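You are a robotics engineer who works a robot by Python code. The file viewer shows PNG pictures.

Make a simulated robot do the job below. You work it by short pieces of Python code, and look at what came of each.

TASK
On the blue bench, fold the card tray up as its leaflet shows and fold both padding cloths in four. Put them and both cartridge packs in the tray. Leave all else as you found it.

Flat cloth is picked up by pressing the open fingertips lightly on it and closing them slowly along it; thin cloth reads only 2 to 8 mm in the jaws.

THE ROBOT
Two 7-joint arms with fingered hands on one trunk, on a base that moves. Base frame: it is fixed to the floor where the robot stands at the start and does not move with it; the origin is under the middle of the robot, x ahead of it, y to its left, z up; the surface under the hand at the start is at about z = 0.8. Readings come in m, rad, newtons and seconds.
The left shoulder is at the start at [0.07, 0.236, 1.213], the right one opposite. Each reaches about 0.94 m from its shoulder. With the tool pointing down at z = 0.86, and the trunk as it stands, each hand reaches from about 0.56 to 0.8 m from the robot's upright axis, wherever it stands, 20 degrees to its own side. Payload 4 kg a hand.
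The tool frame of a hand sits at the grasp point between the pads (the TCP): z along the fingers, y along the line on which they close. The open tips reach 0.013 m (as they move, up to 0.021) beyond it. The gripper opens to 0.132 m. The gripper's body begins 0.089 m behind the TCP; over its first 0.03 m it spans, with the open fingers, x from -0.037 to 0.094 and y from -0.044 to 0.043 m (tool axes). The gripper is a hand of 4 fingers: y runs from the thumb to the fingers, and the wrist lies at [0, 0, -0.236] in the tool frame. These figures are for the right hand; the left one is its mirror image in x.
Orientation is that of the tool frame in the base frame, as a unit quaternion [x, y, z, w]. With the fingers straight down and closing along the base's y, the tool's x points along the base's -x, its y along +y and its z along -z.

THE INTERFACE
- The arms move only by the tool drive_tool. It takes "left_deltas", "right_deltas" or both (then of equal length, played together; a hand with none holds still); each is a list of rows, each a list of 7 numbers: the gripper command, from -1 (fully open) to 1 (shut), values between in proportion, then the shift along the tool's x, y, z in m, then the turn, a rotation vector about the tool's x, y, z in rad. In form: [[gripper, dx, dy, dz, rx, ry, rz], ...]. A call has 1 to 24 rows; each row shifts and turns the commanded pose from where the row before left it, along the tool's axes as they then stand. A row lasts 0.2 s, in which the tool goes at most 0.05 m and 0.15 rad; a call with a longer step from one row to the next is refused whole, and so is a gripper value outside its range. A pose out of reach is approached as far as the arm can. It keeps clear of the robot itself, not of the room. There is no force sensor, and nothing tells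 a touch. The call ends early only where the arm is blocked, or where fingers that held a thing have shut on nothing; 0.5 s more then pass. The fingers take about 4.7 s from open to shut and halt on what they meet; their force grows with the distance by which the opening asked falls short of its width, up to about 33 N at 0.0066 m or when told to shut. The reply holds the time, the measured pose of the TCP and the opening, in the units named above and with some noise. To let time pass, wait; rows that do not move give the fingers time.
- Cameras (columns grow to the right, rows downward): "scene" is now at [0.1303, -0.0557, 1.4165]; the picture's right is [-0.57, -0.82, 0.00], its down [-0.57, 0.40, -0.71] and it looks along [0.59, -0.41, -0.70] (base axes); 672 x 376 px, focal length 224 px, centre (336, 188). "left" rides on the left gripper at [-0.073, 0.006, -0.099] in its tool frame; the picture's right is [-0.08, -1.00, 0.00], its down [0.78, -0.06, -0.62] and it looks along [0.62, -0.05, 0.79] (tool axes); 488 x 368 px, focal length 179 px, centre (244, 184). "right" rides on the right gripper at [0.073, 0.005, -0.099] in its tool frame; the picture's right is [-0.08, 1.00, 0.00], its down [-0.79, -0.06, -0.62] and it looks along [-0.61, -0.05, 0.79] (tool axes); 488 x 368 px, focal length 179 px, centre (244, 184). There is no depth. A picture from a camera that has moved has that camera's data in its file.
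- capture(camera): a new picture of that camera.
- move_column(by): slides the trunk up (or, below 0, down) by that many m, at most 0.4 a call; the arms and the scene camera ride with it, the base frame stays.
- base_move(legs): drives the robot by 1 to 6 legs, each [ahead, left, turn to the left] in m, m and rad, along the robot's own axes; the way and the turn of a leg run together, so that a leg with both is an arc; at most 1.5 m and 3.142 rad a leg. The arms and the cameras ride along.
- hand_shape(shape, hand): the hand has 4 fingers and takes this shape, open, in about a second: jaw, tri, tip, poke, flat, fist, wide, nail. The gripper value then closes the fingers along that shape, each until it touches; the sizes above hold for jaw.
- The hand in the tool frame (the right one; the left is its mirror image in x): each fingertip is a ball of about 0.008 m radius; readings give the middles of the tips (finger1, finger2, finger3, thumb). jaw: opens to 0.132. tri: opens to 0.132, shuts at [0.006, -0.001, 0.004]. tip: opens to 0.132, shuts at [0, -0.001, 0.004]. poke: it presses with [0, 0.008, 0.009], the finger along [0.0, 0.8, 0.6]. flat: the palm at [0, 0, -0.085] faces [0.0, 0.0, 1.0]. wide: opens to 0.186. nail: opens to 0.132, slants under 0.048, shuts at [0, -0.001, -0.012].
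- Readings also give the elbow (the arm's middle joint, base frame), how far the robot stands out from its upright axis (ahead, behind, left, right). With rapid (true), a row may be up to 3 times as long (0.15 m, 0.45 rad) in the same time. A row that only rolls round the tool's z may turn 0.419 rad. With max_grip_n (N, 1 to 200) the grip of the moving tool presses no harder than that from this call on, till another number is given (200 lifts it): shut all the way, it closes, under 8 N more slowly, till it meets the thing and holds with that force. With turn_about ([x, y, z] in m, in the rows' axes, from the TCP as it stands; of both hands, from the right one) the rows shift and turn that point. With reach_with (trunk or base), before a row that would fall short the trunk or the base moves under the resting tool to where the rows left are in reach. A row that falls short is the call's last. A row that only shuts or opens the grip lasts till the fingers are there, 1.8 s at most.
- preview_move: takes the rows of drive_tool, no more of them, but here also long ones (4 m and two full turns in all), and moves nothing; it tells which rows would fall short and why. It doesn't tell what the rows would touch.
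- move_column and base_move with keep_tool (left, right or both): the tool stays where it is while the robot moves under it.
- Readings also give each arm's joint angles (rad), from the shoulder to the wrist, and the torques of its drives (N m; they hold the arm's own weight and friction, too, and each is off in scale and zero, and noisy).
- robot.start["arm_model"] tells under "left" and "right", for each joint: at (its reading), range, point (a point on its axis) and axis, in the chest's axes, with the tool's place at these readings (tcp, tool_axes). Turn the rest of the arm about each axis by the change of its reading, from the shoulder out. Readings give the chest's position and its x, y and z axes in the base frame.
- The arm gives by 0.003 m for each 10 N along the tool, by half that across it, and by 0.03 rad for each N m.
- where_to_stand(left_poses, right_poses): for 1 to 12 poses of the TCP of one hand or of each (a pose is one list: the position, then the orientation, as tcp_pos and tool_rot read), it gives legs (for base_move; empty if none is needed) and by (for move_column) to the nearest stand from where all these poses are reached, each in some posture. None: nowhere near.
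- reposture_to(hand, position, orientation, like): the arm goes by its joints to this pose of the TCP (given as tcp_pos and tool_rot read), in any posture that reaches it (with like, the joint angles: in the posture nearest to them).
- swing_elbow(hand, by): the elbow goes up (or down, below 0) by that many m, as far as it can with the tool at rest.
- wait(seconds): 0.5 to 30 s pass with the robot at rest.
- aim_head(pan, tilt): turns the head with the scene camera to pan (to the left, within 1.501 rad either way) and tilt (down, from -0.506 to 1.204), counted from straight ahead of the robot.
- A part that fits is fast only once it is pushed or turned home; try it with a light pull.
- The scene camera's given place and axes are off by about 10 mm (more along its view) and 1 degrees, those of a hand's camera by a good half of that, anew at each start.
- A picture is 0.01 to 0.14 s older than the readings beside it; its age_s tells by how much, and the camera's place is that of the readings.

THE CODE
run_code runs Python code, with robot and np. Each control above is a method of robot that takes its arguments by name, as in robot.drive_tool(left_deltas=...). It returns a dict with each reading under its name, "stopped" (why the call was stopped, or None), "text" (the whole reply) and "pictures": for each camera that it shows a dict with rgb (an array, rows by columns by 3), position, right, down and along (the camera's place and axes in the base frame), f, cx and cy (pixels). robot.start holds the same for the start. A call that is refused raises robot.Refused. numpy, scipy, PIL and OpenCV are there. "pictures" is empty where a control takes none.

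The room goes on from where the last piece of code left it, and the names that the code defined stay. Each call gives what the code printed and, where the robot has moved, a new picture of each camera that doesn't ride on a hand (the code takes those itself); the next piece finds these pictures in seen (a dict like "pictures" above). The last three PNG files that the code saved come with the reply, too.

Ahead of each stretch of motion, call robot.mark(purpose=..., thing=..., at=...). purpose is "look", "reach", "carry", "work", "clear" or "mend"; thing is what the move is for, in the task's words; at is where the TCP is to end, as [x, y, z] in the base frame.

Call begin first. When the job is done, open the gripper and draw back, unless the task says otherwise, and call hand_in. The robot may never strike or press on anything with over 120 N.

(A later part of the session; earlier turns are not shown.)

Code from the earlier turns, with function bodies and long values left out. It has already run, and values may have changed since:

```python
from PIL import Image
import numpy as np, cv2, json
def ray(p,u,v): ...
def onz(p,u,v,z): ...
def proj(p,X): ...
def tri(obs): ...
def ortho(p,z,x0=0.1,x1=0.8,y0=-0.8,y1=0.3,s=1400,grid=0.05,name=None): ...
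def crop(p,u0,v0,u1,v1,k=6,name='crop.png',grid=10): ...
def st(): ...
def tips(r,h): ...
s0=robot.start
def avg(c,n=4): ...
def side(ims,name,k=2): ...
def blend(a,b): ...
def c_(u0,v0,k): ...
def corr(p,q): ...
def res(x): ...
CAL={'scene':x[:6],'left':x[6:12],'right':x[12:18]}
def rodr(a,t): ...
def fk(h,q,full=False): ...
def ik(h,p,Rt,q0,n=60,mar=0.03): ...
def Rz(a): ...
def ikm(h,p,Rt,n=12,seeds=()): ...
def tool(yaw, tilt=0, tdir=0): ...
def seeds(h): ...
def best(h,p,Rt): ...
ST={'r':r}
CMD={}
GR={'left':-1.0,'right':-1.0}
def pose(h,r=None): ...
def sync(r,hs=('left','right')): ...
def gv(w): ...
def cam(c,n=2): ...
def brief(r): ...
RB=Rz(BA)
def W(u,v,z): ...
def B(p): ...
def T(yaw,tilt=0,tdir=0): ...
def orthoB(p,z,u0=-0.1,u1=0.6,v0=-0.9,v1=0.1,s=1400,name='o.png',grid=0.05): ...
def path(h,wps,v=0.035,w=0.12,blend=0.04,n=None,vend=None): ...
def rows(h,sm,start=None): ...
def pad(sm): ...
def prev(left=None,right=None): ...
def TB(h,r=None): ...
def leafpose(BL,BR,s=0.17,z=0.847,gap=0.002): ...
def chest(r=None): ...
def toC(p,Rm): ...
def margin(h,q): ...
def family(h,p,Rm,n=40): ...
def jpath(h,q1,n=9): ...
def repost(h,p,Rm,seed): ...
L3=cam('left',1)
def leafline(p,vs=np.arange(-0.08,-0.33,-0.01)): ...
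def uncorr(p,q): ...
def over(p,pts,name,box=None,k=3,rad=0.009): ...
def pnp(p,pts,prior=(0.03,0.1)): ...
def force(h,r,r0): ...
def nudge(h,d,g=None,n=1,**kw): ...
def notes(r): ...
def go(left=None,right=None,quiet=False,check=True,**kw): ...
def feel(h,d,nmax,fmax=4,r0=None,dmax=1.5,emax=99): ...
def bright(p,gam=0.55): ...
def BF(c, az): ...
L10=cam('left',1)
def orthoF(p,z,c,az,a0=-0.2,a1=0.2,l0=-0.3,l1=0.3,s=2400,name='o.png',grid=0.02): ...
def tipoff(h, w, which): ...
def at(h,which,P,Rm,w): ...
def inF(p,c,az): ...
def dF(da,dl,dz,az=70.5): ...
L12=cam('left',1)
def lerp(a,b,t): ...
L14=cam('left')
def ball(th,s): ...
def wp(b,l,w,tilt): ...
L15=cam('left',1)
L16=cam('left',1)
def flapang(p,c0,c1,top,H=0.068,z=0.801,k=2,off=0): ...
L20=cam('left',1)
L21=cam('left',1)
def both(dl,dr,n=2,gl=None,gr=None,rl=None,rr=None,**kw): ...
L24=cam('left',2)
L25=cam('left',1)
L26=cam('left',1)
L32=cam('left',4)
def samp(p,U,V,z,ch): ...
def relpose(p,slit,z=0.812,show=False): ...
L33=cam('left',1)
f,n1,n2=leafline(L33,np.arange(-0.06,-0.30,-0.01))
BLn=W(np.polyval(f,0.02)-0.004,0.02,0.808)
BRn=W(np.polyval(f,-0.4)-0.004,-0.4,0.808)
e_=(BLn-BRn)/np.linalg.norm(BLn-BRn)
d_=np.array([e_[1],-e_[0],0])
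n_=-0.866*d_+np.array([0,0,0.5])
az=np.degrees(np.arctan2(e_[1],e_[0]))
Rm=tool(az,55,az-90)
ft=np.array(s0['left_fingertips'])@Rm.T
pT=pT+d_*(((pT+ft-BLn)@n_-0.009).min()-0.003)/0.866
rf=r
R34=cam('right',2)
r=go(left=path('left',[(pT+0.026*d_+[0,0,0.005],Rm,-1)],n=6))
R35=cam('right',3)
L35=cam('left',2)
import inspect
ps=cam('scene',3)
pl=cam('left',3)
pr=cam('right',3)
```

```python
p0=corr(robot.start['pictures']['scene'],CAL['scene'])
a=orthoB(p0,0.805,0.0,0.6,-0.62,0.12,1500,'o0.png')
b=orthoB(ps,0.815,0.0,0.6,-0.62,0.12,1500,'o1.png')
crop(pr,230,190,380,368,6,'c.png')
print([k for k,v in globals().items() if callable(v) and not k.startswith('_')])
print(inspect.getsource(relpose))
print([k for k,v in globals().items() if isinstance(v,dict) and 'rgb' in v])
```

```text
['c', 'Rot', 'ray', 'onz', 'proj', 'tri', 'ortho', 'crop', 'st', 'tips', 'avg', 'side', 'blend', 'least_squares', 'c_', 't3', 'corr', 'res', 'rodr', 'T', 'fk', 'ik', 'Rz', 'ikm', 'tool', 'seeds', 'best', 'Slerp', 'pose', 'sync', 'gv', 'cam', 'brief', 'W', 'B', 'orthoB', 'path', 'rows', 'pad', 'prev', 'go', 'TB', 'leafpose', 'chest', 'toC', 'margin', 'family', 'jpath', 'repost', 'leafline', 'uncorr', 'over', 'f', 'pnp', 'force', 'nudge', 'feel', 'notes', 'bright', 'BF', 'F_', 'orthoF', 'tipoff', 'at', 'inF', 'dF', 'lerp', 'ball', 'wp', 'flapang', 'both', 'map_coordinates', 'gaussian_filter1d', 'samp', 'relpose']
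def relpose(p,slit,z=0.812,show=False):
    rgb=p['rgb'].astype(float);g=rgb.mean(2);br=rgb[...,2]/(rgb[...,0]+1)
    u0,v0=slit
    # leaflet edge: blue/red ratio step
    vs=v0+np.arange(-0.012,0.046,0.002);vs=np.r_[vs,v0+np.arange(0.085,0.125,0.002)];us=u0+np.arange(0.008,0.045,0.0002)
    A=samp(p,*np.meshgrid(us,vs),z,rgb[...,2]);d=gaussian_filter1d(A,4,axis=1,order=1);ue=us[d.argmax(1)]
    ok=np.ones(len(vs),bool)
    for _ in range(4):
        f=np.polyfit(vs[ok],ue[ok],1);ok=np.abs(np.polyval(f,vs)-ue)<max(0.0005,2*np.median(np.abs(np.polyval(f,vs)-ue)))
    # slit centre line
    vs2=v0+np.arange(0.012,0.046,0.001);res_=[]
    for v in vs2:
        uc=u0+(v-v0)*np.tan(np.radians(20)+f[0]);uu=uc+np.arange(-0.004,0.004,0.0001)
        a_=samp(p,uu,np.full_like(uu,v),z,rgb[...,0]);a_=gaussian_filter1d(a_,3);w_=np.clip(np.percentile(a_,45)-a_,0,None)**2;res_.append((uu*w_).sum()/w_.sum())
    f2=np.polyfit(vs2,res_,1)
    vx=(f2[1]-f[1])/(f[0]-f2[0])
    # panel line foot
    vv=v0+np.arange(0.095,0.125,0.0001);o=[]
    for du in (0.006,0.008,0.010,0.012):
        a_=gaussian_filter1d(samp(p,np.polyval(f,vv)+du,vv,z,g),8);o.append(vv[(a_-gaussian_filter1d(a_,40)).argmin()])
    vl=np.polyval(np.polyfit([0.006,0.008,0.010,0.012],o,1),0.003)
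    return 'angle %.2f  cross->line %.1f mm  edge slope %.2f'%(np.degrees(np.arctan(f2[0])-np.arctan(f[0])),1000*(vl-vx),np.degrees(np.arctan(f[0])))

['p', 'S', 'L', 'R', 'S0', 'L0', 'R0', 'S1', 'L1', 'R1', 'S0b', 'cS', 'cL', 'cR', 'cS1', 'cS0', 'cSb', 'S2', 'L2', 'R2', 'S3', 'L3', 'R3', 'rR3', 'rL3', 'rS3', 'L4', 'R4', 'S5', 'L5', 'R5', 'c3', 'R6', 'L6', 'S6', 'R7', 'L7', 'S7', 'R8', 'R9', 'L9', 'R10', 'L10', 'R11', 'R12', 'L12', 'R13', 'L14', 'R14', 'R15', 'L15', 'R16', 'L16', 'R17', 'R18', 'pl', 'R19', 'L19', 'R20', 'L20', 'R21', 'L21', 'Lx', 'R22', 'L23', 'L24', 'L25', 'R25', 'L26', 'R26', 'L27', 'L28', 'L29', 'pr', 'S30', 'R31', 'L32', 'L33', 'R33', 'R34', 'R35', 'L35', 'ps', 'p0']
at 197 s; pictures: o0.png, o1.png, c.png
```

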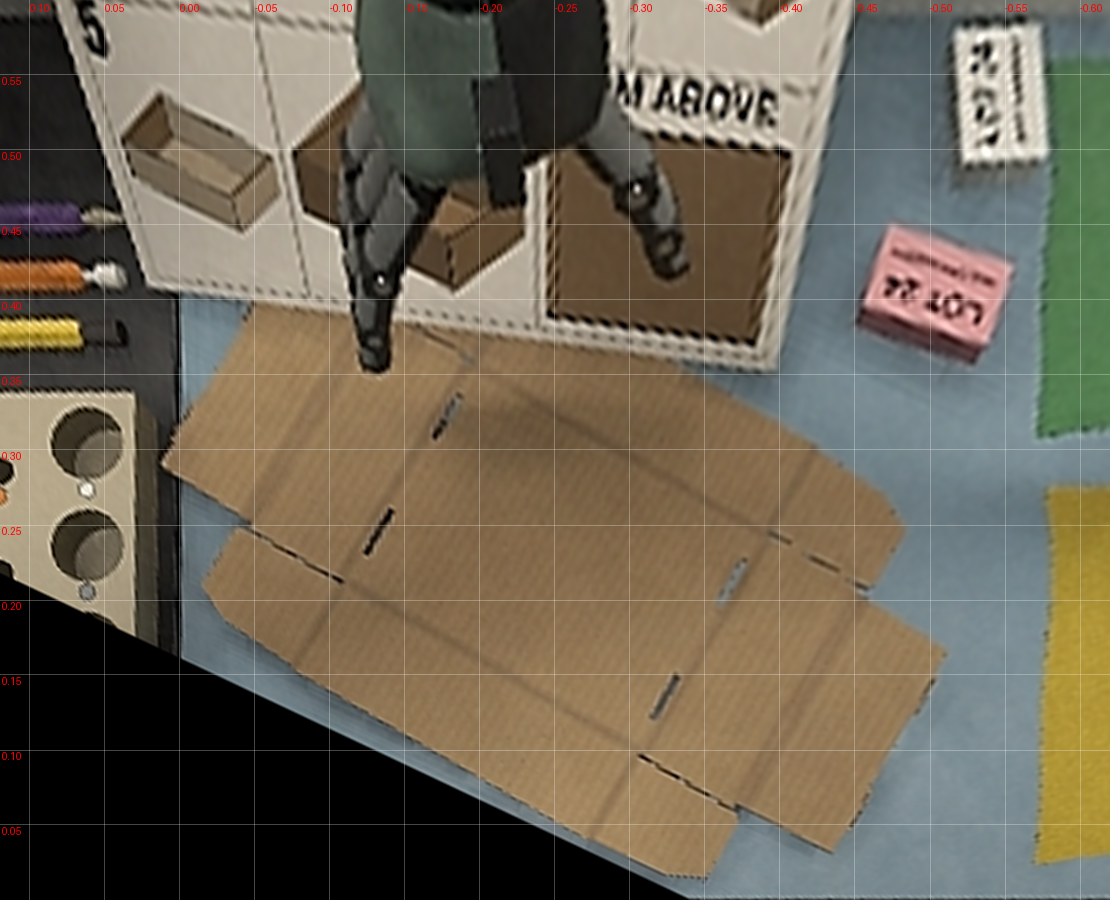

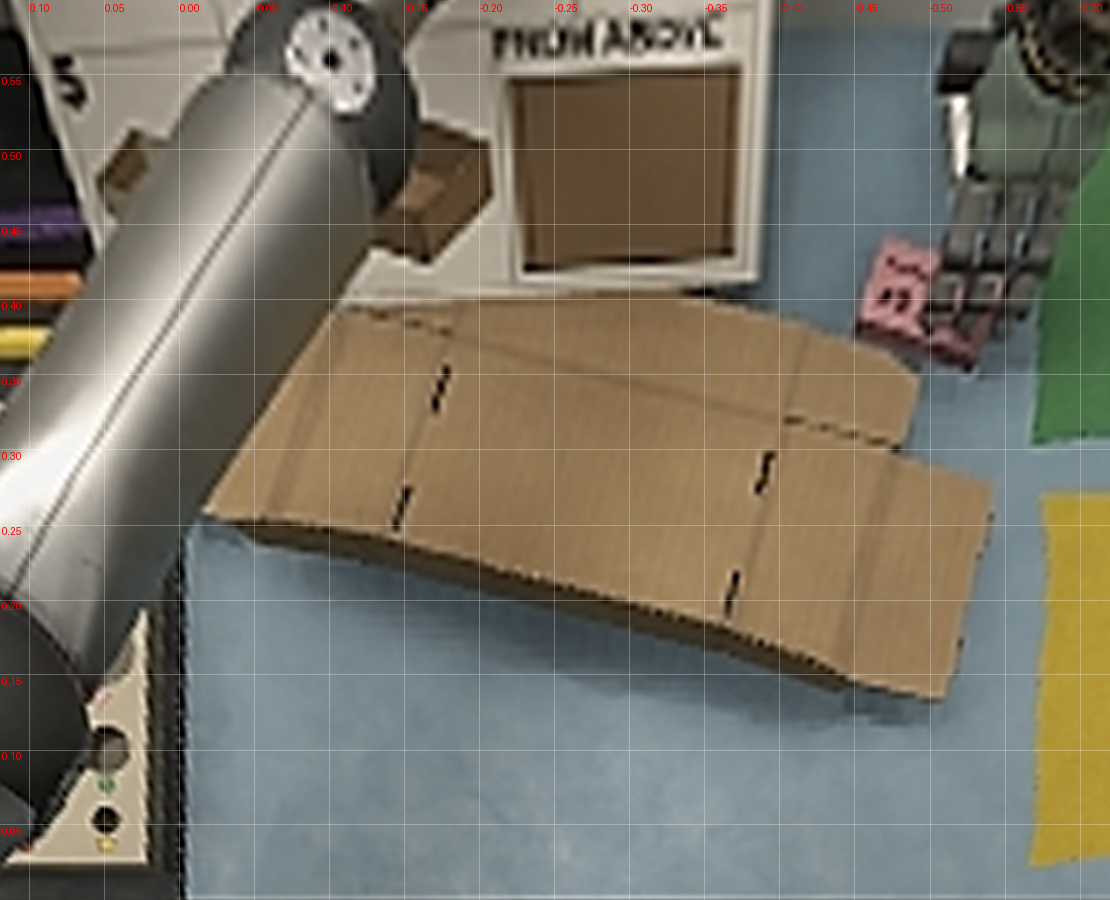

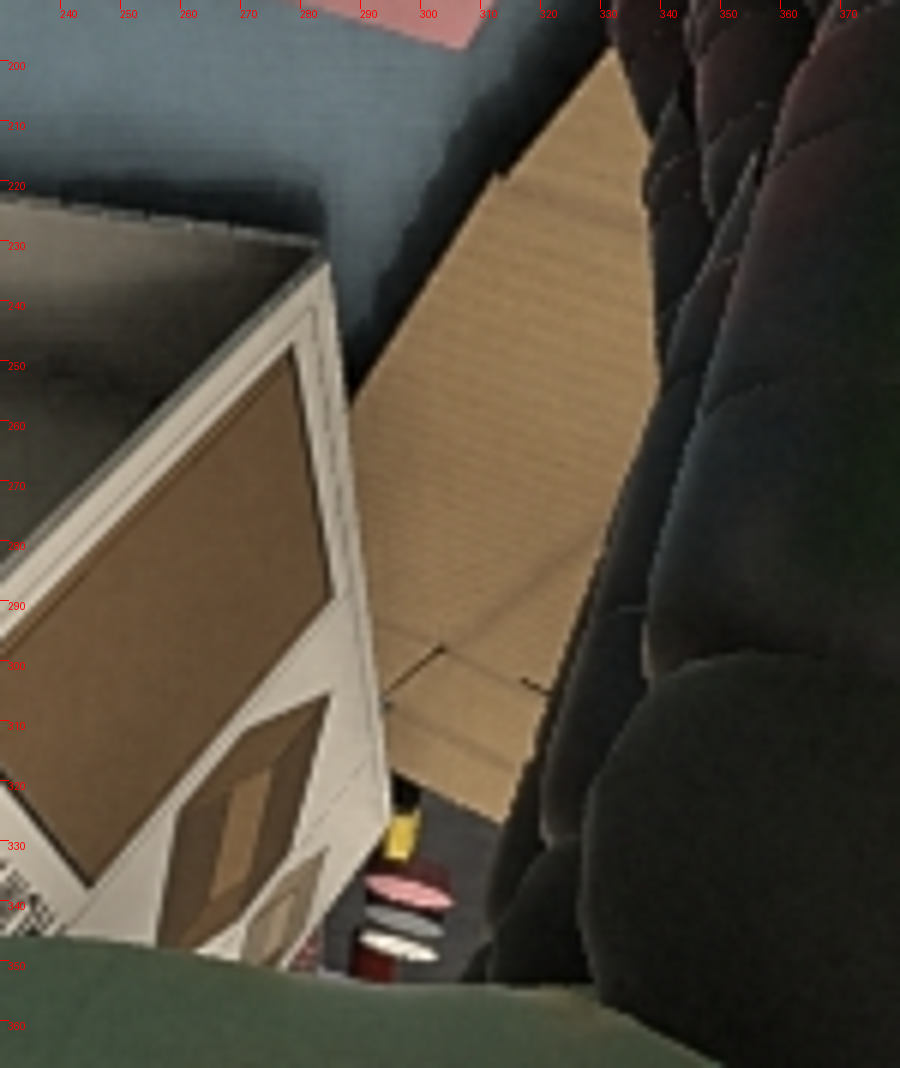

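```python
crop(ps,235,100,410,260,7,'c.png')
r=ST['r']
for h in ('left','right'):
    print(h,np.round(B(CMD[h][0]),4),np.round(RB.T@CMD[h][1],3).tolist(),GR[h],np.round(r[h+'_joint angles'],2))
    print(np.round(tips(r,h),4))
```

```text
left [ 0.5207 -0.181   1.025 ] [[-0.572, -0.068, 0.817], [-0.039, 0.998, 0.055], [-0.819, 0.0, -0.574]] -1.0 [ 0.59  0.07 -0.65  1.12  0.3  -0.79  2.02]
[[ 0.738   0.0161  1.0433]
 [ 0.7257  0.0176  1.0246]
 [ 0.7128  0.0194  1.0058]
 [ 0.7102 -0.1307  1.0244]]
right [ 0.43  -0.53   0.875] [[-0.084, -0.962, 0.259], [-0.996, 0.087, 0.0], [-0.023, -0.258, -0.966]] -1.0 [ 0.87  0.24 -0.66  0.52 -0.77 -0.76 -1.99]
[[ 0.4954 -0.3893  0.8505]
 [ 0.502  -0.3668  0.8507]
 [ 0.5066 -0.3448  0.8519]
 [ 0.6411 -0.4043  0.8899]]
at 197 s; pictures: c.png
```

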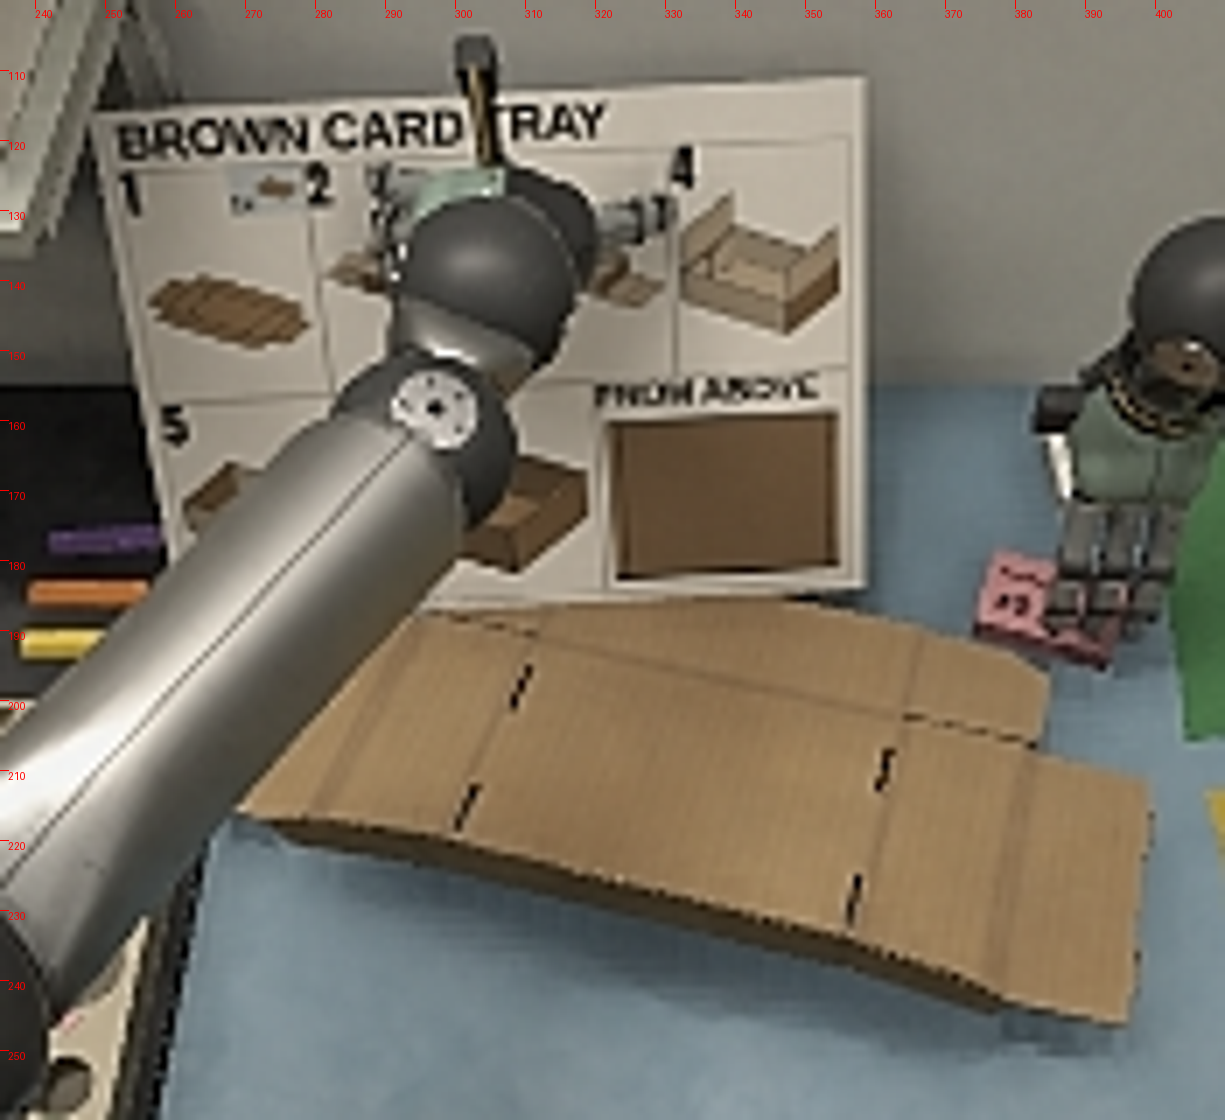

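```python
def sc(x,y): return (235+x/7,100+y/7)
def rc(x,y): return (230+x/6,190+y/6)
o={'BR':[(ps,*sc(866,587)),(pr,*rc(328,262))],
'A':[(ps,*sc(745,597)),(pr,*rc(352,406))],
'wallRfar':[(ps,*sc(925,626)),(pr,*rc(497,172))],
'B':[(ps,*sc(540,635)),(pr,*rc(445,648)),(pl,578/2.5,775/2.5)],
}
for k,v in o.items():
    X,e=tri(v);print(k,np.round(B(X),4),e)
for k,xy in {'TL':(92,114),'TR':(866,74)}.items():
    for z in (1.02,1.03,1.04): print(k,z,np.round(B(onz(ps,*sc(*xy),z)),4))
print('rear right',np.round(B(onz(pr,437/2.5,537/2.5,0.803)),4))
print('wedge rear bottom',np.round(B(onz(pr,483/2.5,610/2.5,0.806)),4))
print('BL',np.round(B(onz(pr,*rc(388,822),0.82)),4),np.round(B(onz(pl,215/2.5,703/2.5,0.82)),4))
print(np.round(TB('left'),4))
# top edge from left cam
for uv in ((0,133),(600,180),(1219,222)):
    print([np.round(B(onz(pl,uv[0]/2.5,uv[1]/2.5,z)),4) for z in (1.04,1.05,1.06)])
```

```text
BR [ 0.4143 -0.3856  0.8145] [array([-0. , -0.1]), array([ 0.4, -0.2])]
A [ 0.4114 -0.3096  0.8081] [array([-0. , -0.2]), array([ 0.5, -0.3])]
wallRfar [ 0.3817 -0.4213  0.8152] [array([0.2, 0.5]), array([-1.5,  1. ])]
B [ 0.3783 -0.1807  0.82  ] [array([-0.7, -0.7]), array([3.2, 0.2]), array([ 1.9, -2.8])]
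TL 1.02 [0.6109 0.0751 1.02  ]
TL 1.03 [0.5987 0.0691 1.03  ]
TL 1.04 [0.5865 0.0631 1.04  ]
TR 1.02 [ 0.6451 -0.3815  1.02  ]
TR 1.03 [ 0.6324 -0.38    1.03  ]
TR 1.04 [ 0.6196 -0.3785  1.04  ]
rear right [ 0.6065 -0.3872  0.803 ]
wedge rear bottom [ 0.6035 -0.2998  0.806 ]
BL [0.4051 0.0618 0.82  ] [0.3883 0.0575 0.82  ]
[[ 0.5319 -0.1066  1.0433]
 [ 0.5195 -0.1071  1.0246]
 [ 0.5064 -0.1074  1.0058]
 [ 0.5282 -0.256   1.0244]]
[array([0.5936, 0.0187, 1.04  ]), array([0.5832, 0.0003, 1.05  ]), array([ 0.5728, -0.0181,  1.06  ])]
[array([ 0.6028, -0.1617,  1.04  ]), array([ 0.5915, -0.1631,  1.05  ]), array([ 0.5802, -0.1644,  1.06  ])]
[array([ 0.615 , -0.3524,  1.04  ]), array([ 0.6026, -0.3358,  1.05  ]), array([ 0.5901, -0.3191,  1.06  ])]
at 197 s; pictures: none, as the robot has not moved
```

```python
Q=(0.358,-0.378)
RR=T(165,12,0)
robot.mark(purpose='mend',thing='card tray caught under its leaflet',at=W(Q[0],Q[1],0.812).tolist())
pR=path('right',[(W(Q[0]+0.003,Q[1]-0.03,0.85),RR,0.7),(W(Q[0],Q[1],0.832),RR,1.0)],blend=0.02)
print(len(pR))
r=go(right=pR,max_grip_n=200)
print(np.round(TB('right'),4))
pr=cam('right');ps=cam('scene')
Image.fromarray(pr['rgb']).resize((1220,920),Image.BICUBIC).save('r.png')
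crop(ps,235,100,410,260,6,'c.png');
```

```text
26
t 203.9 stopped None
left [ 0.7135 -0.0548  1.0259] err mm [-1.5  0.7  0.9] rot [0.007 0.    0.004] w 0.1316 q [ 0.59  0.07 -0.65  1.12  0.31 -0.79  2.02] tau [15.98, -1.12, 1.2, 9.4, 0.64, 0.71, -0.06]
right [ 0.5233 -0.2228  0.8335] err mm [0.9 0.7 1.5] rot [ 0.006 -0.005  0.   ] w 0.0 q [ 0.69  0.08 -0.71  0.74 -0.68 -0.96 -1.67] tau [18.4, -1.12, 2.69, 5.77, 0.18, 0.18, -0.1]
[[ 0.3511 -0.3993  0.8265]
 [ 0.3541 -0.3751  0.8267]
 [ 0.3626 -0.354   0.8295]
 [ 0.3689 -0.3803  0.8315]]
at 204 s; pictures: scene, r.png, c.png
```

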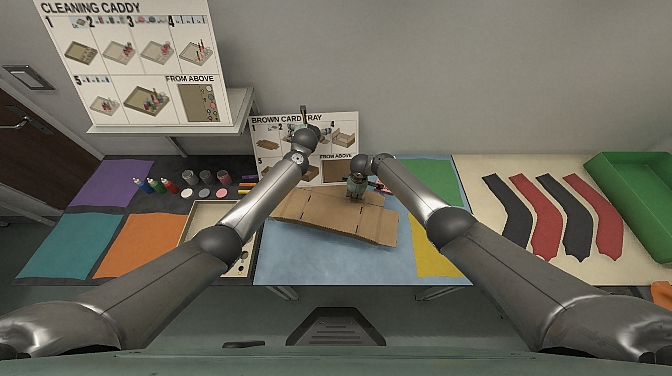

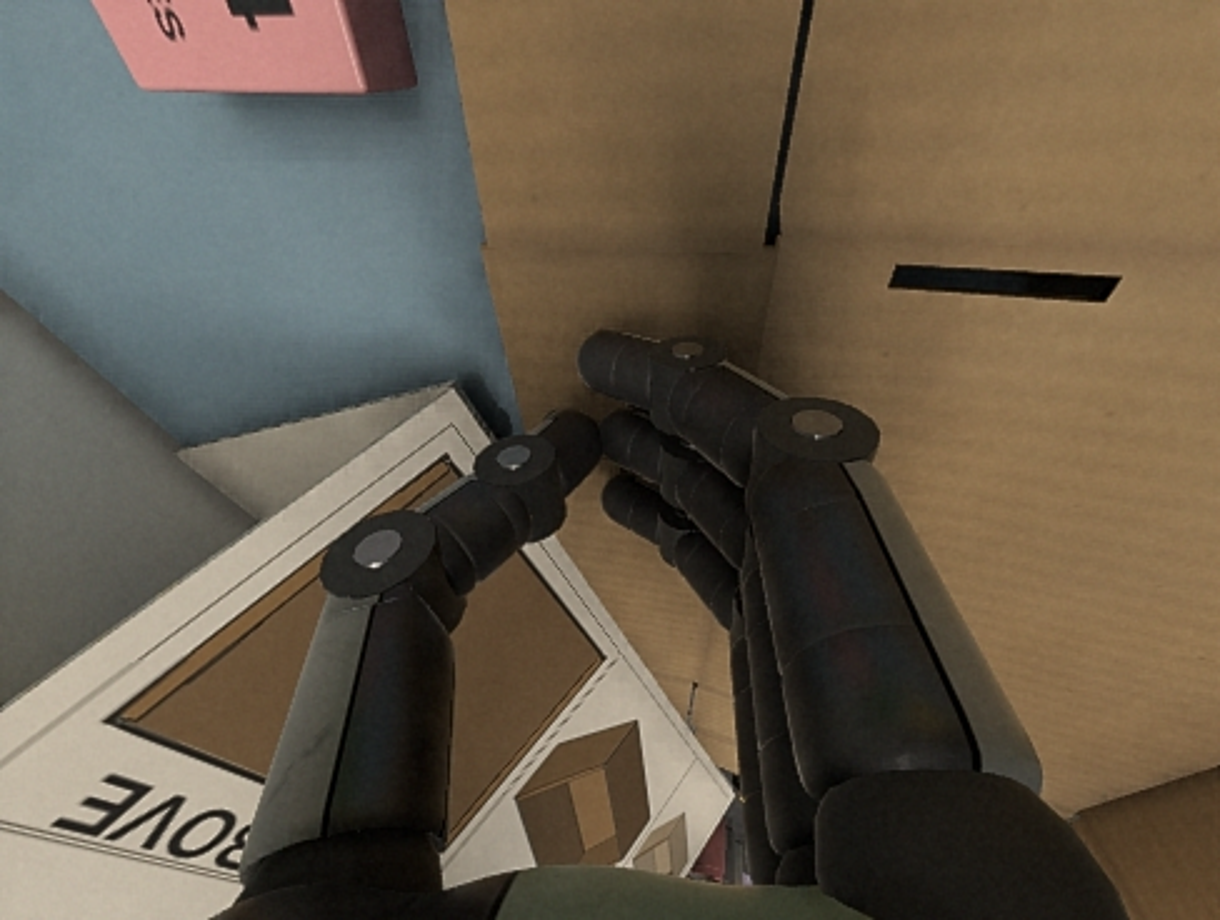

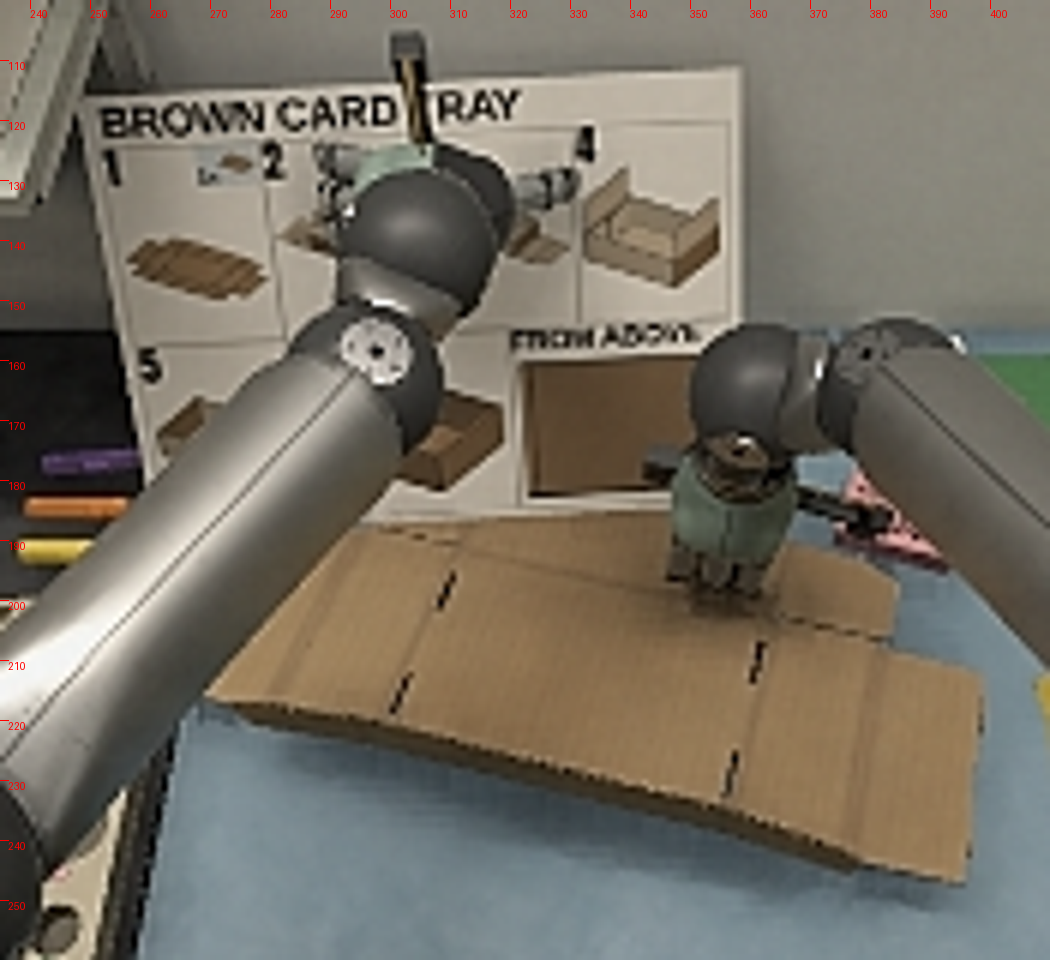

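```python
r00=ST['r']
def rep(r,r0=None):
    r0=r0 or r00
    s=''
    for h in ('left','right'):
        e=RB.T@(pose(h,r)[0]-CMD[h][0])*1000
        df=(np.array(r[h+'_fingertips'])-np.array(r0[h+'_fingertips']))*1000
        s+='%s at %s err %s F %s tipmax %.1f | '%(h[0],np.round(B(pose(h,r)[0]),4),np.round(e,1),np.round(force(h,r,r0),1),np.abs(df).max())
    print(s,r['stopped'])
for i in range(5):
    r=nudge('right',(0,0,-0.004));rep(r)
pr=cam('right');pl=cam('left');ps=cam('scene')
Image.fromarray(pr['rgb']).resize((1220,920),Image.BICUBIC).save('r.png')
Image.fromarray(pl['rgb']).resize((1220,920),Image.BICUBIC).save('l.png')
```

```text
l at [ 0.5187 -0.1806  1.0259] err [-2.1  0.4  0.9] F [-0.4 -0.1 -0.2] tipmax 0.0 | r at [ 0.3584 -0.3776  0.8297] err [0.4 0.4 1.7] F [ 0.9 -0.2 -0.5] tipmax 1.6 |  None
l at [ 0.5176 -0.1806  1.0262] err [-3.2  0.4  1.2] F [-1.4 -0.5 -0.2] tipmax 0.8 | r at [ 0.3582 -0.3778  0.8267] err [0.2 0.2 2.7] F [ 0.8 -0.2  1.1] tipmax 2.1 |  None
l at [ 0.5171 -0.1805  1.0261] err [-3.6  0.5  1.1] F [-2.4 -0.4  0. ] tipmax 1.2 | r at [ 0.3588 -0.377   0.8231] err [0.8 1.  3.1] F [ 0.1 -0.9  1.9] tipmax 2.1 |  None
l at [ 0.5166 -0.1811  1.0259] err [-4.1 -0.   0.9] F [-3.6 -0.4  0. ] tipmax 0.6 | r at [ 0.3592 -0.3767  0.8204] err [1.2 1.3 4.4] F [-0.8 -0.2  4.8] tipmax 2.4 |  None
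l at [ 0.5153 -0.1808  1.0262] err [-5.5  0.2  1.2] F [-4.6 -0.6 -0.1] tipmax 0.6 | r at [ 0.3591 -0.3765  0.8185] err [1.1 1.5 6.5] F [-1.4  0.2  7.9] tipmax 2.4 |  None
at 209 s; pictures: scene, r.png, l.png
```

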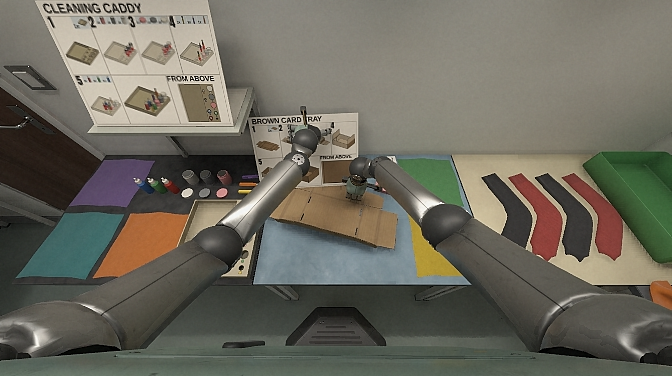

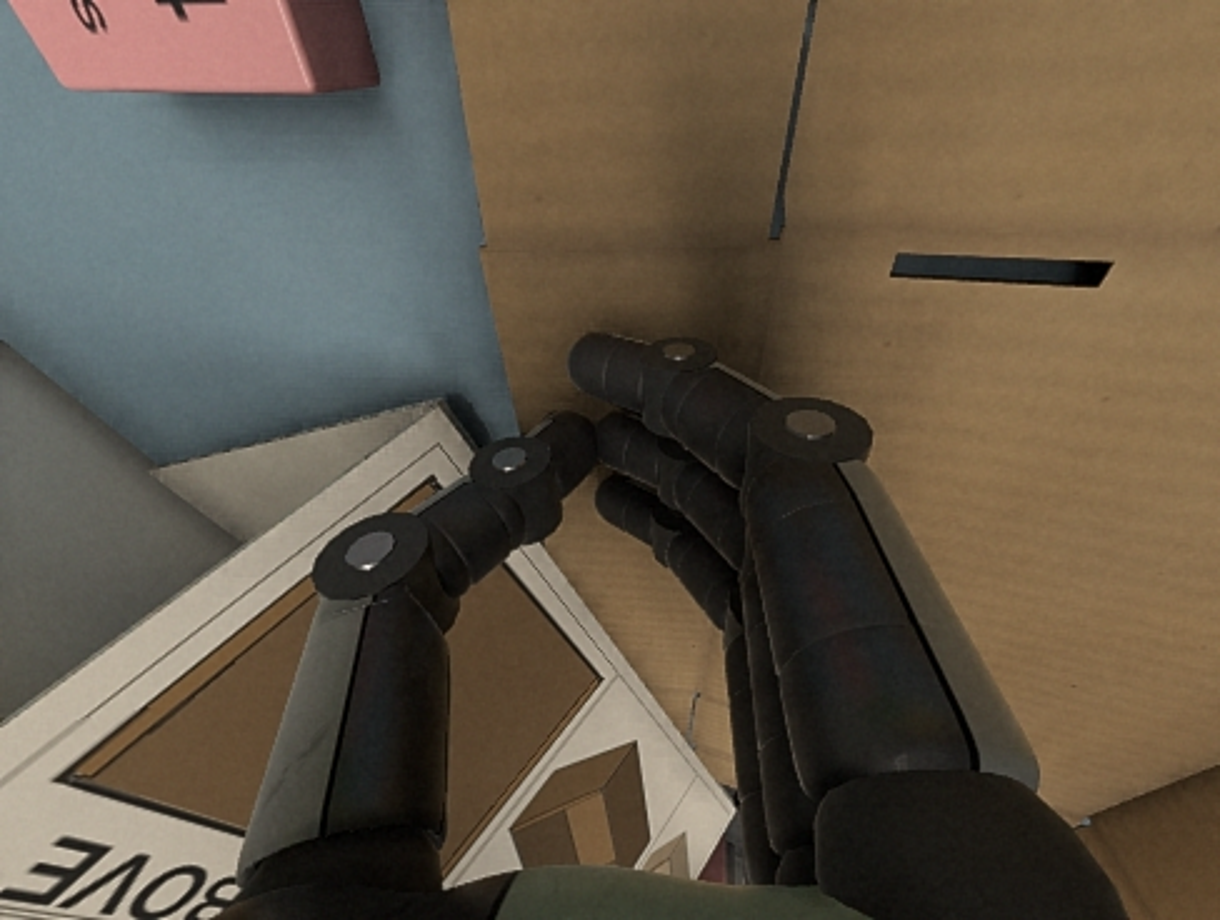

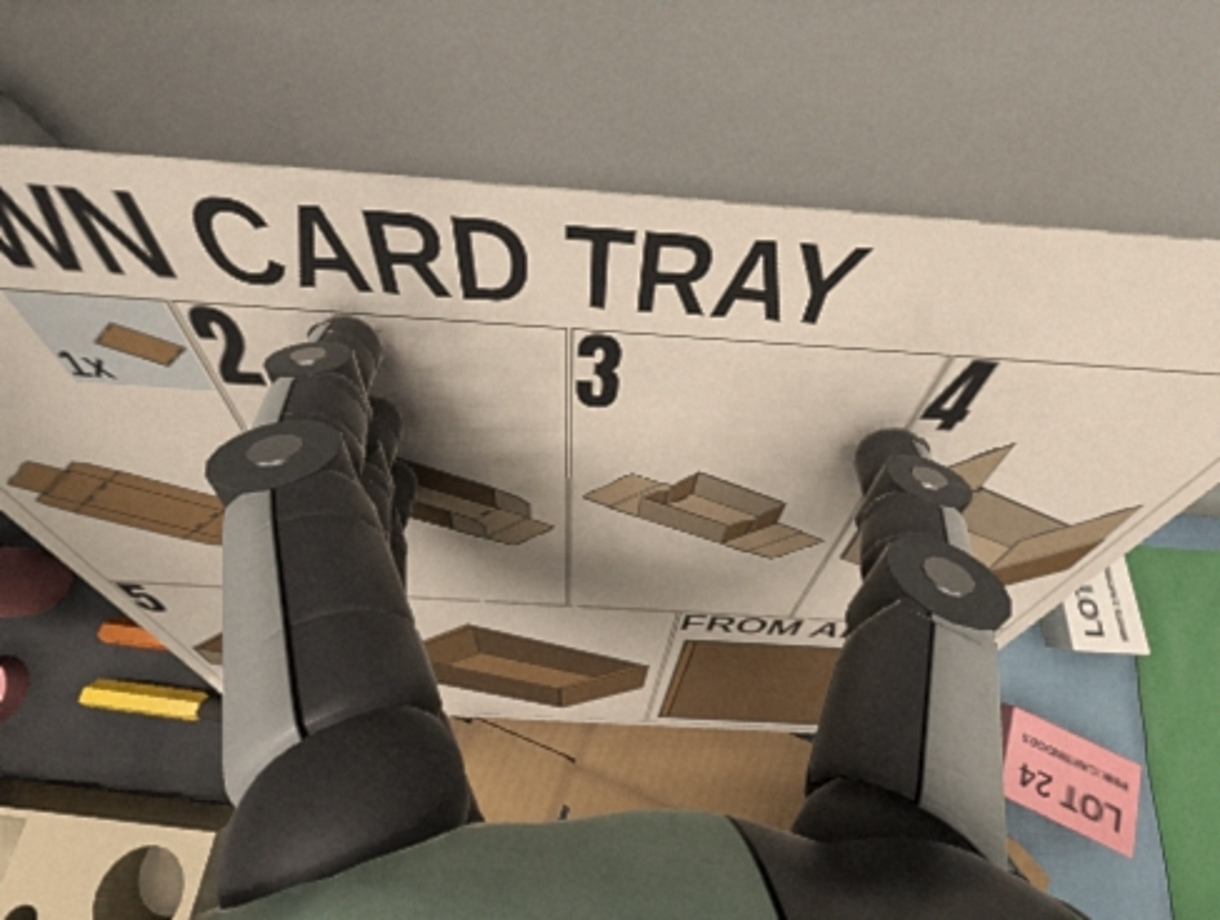

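```python
RL=T(92,60,2)
robot.mark(purpose='mend',thing='leaflet clamped on the card tray',at=W(0.522,-0.27,1.0305).tolist())
pL=path('left',[(W(0.495,-0.19,1.035),RL,-0.75),(W(0.503,-0.26,1.040),RL,0.7),(W(0.516,-0.27,1.034),RL,1.0)],blend=0.01)
r=go(left=pL)
rl0=r
print(np.round(TB('left'),4))
r=feel('left',(0.0017,0,-0.001),7,fmax=3,r0=rl0,dmax=9)
pr=cam('right');pl=cam('left');ps=cam('scene')
Image.fromarray(pr['rgb']).resize((1220,920),Image.BICUBIC).save('r.png')
Image.fromarray(pl['rgb']).resize((1220,920),Image.BICUBIC).save('l.png')
```

```text
t 215.6 stopped None
left [ 0.6951 -0.1404  1.0351] err mm [-0.7  2.2  1.1] rot [ 0.001 -0.    -0.001] w 0.0 q [ 0.63 -0.05 -0.8   1.    0.46 -0.7   2.03] tau [14.52, -4.5, 0.68, 10.19, 0.45, 0.57, -0.06]
right [ 0.5247 -0.2228  0.8148] err mm [2.3 0.7 2.8] rot [ 0.004 -0.006 -0.   ] w 0.0 q [ 0.71  0.05 -0.74  0.64 -0.6  -0.89 -1.72] tau [16.56, -1.2, 1.93, 4.92, -0.21, -0.08, -0.05]
[[ 0.5301 -0.2668  1.0537]
 [ 0.5189 -0.2607  1.0323]
 [ 0.5072 -0.2656  1.0128]
 [ 0.517  -0.2741  1.0335]]
[ 0.5177 -0.27    1.033 ] err [-2.5  1.6  2. ] F [-4.1  0.6  1.4] tips [[0.8, 1.3, -0.4], [0.0, 0.0, 0.0], [0.0, 0.0, 0.0], [-0.9, -0.9, 1.2]] None
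at 216 s; pictures: scene, r.png, l.png
```

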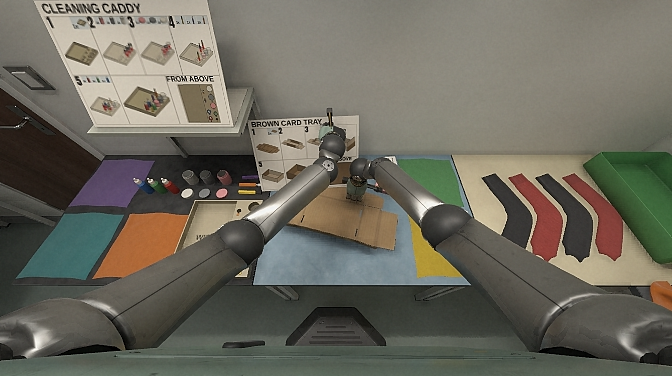

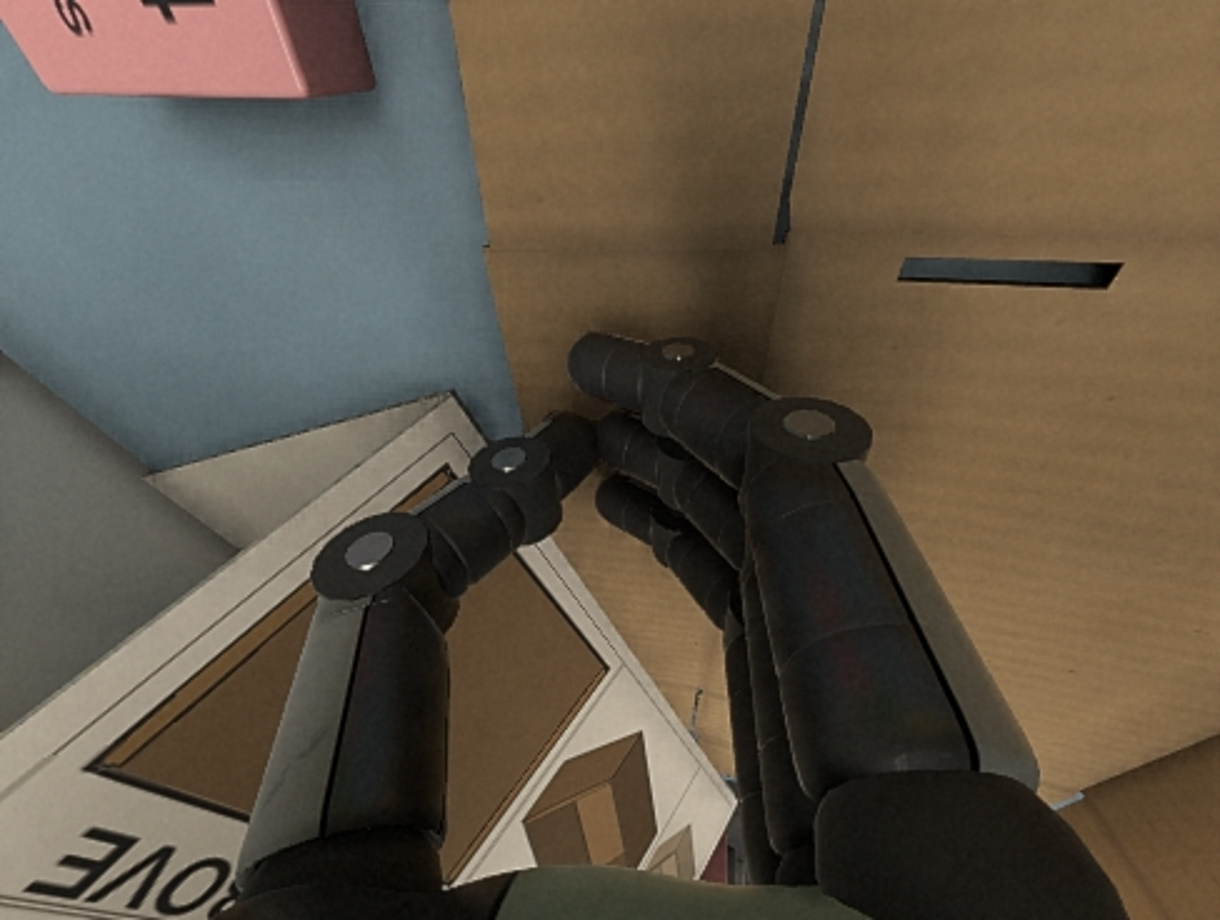

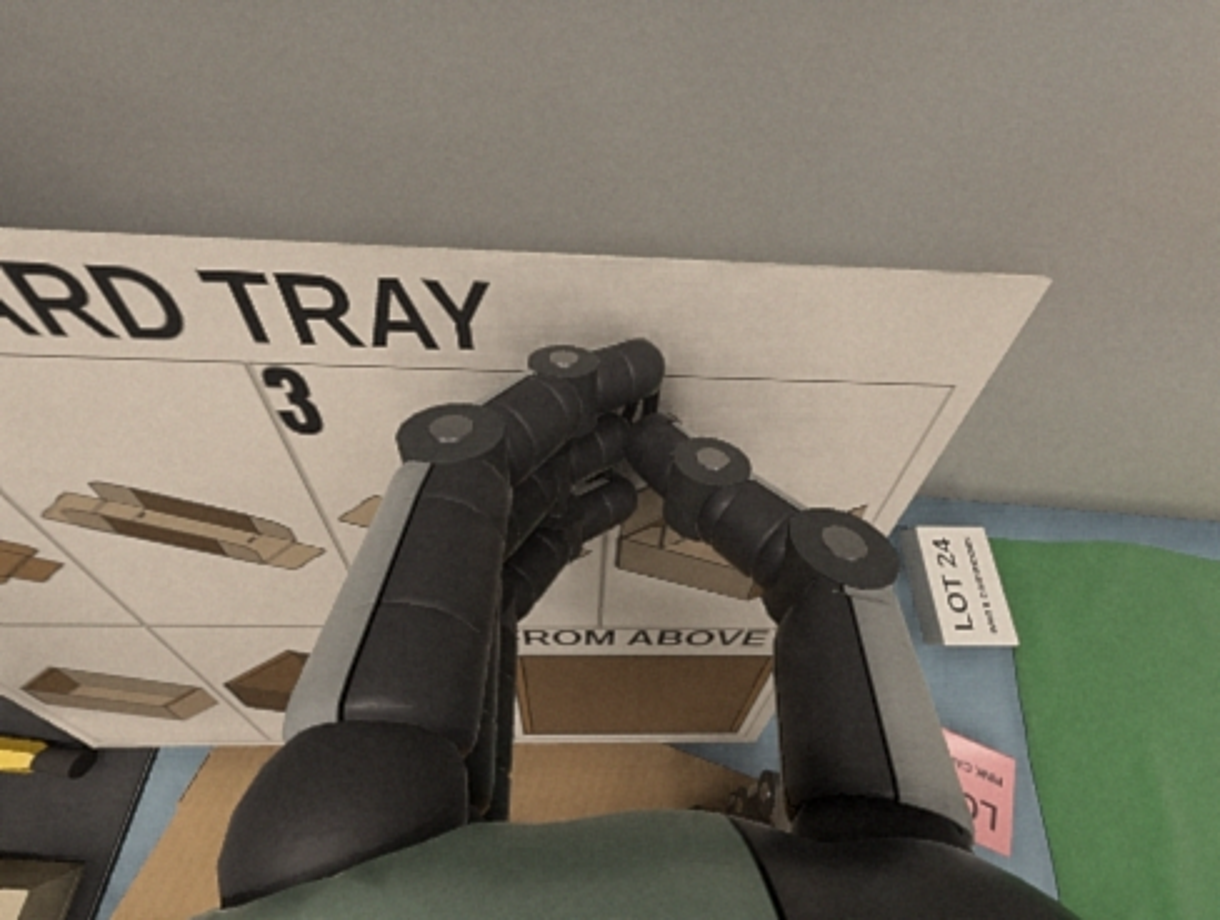

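```python
def rep(r):
    s='';out={}
    for h,r0 in (('left',rl0),('right',r00)):
        e=RB.T@(pose(h,r)[0]-CMD[h][0])*1000
        df=(np.array(r[h+'_fingertips'])-np.array(r0[h+'_fingertips']))*1000
        F=force(h,r,r0);out[h]=F
        s+='%s at %s err %s F %s tip %.1f | '%(h[0],np.round(B(pose(h,r)[0]),4),np.round(e,1),np.round(F,1),np.abs(df).max())
    print(s,r['stopped']);return out
r=nudge('right',(0,0,-0.004));rep(r)
for i in range(5):
    r=both((0.003,0,-0.001),(0.0003,0,-0.003),n=1);o=rep(r)
    if max(np.linalg.norm(o['left']),np.linalg.norm(o['right']))>32:break
def shots(k=2.5):
    global pr,pl,ps
    pr=cam('right');pl=cam('left');ps=cam('scene')
    Image.fromarray(pr['rgb']).resize((int(488*k),int(368*k)),Image.BICUBIC).save('r.png')
    Image.fromarray(pl['rgb']).resize((int(488*k),int(368*k)),Image.BICUBIC).save('l.png')
shots()
```

```text
l at [ 0.515  -0.2684  1.0351] err [-2.7  1.6  2.1] F [-3.   0.1  1. ] tip 1.6 | r at [ 0.3594 -0.3775  0.814 ] err [1.4 0.5 6. ] F [-2.1 -1.2  8.3] tip 2.6 |  None
l at [ 0.5155 -0.2682  1.035 ] err [-5.2  1.8  3. ] F [-6.2  1.3  1.3] tip 1.6 | r at [ 0.3593 -0.3776  0.8131] err [1.  0.4 8.1] F [-4.2 -3.  13.5] tip 3.3 |  None
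l at [ 0.516  -0.2676  1.035 ] err [-7.7  2.4  4. ] F [-11.    2.3   3.7] tip 1.3 | r at [ 0.359  -0.3772  0.8122] err [ 0.4  0.8 10.2] F [-6.2 -3.9 16.6] tip 5.0 |  None
l at [ 0.5176 -0.2701  1.0355] err [-9.1 -0.1  5.5] F [-15.1   0.9   6.4] tip 8.2 | r at [ 0.3615 -0.3779  0.8127] err [ 2.6  0.1 13.7] F [-2.3 -5.  22.1] tip 15.1 |  None
l at [ 0.5179 -0.2684  1.0346] err [-11.8   1.6   5.6] F [-14.1   2.2   4.7] tip 3.4 | r at [ 0.3614 -0.3777  0.8118] err [ 2.2  0.3 15.8] F [-5.2 -5.3 26.1] tip 14.0 |  None
l at [ 0.5193 -0.2697  1.0353] err [-13.4   0.3   7.3] F [-18.5   1.2   5.7] tip 7.5 | r at [ 0.3618 -0.3776  0.8125] err [ 2.3  0.4 19.5] F [-6.5 -6.5 32.2] tip 15.1 |  None
at 223 s; pictures: scene, r.png, l.png
```

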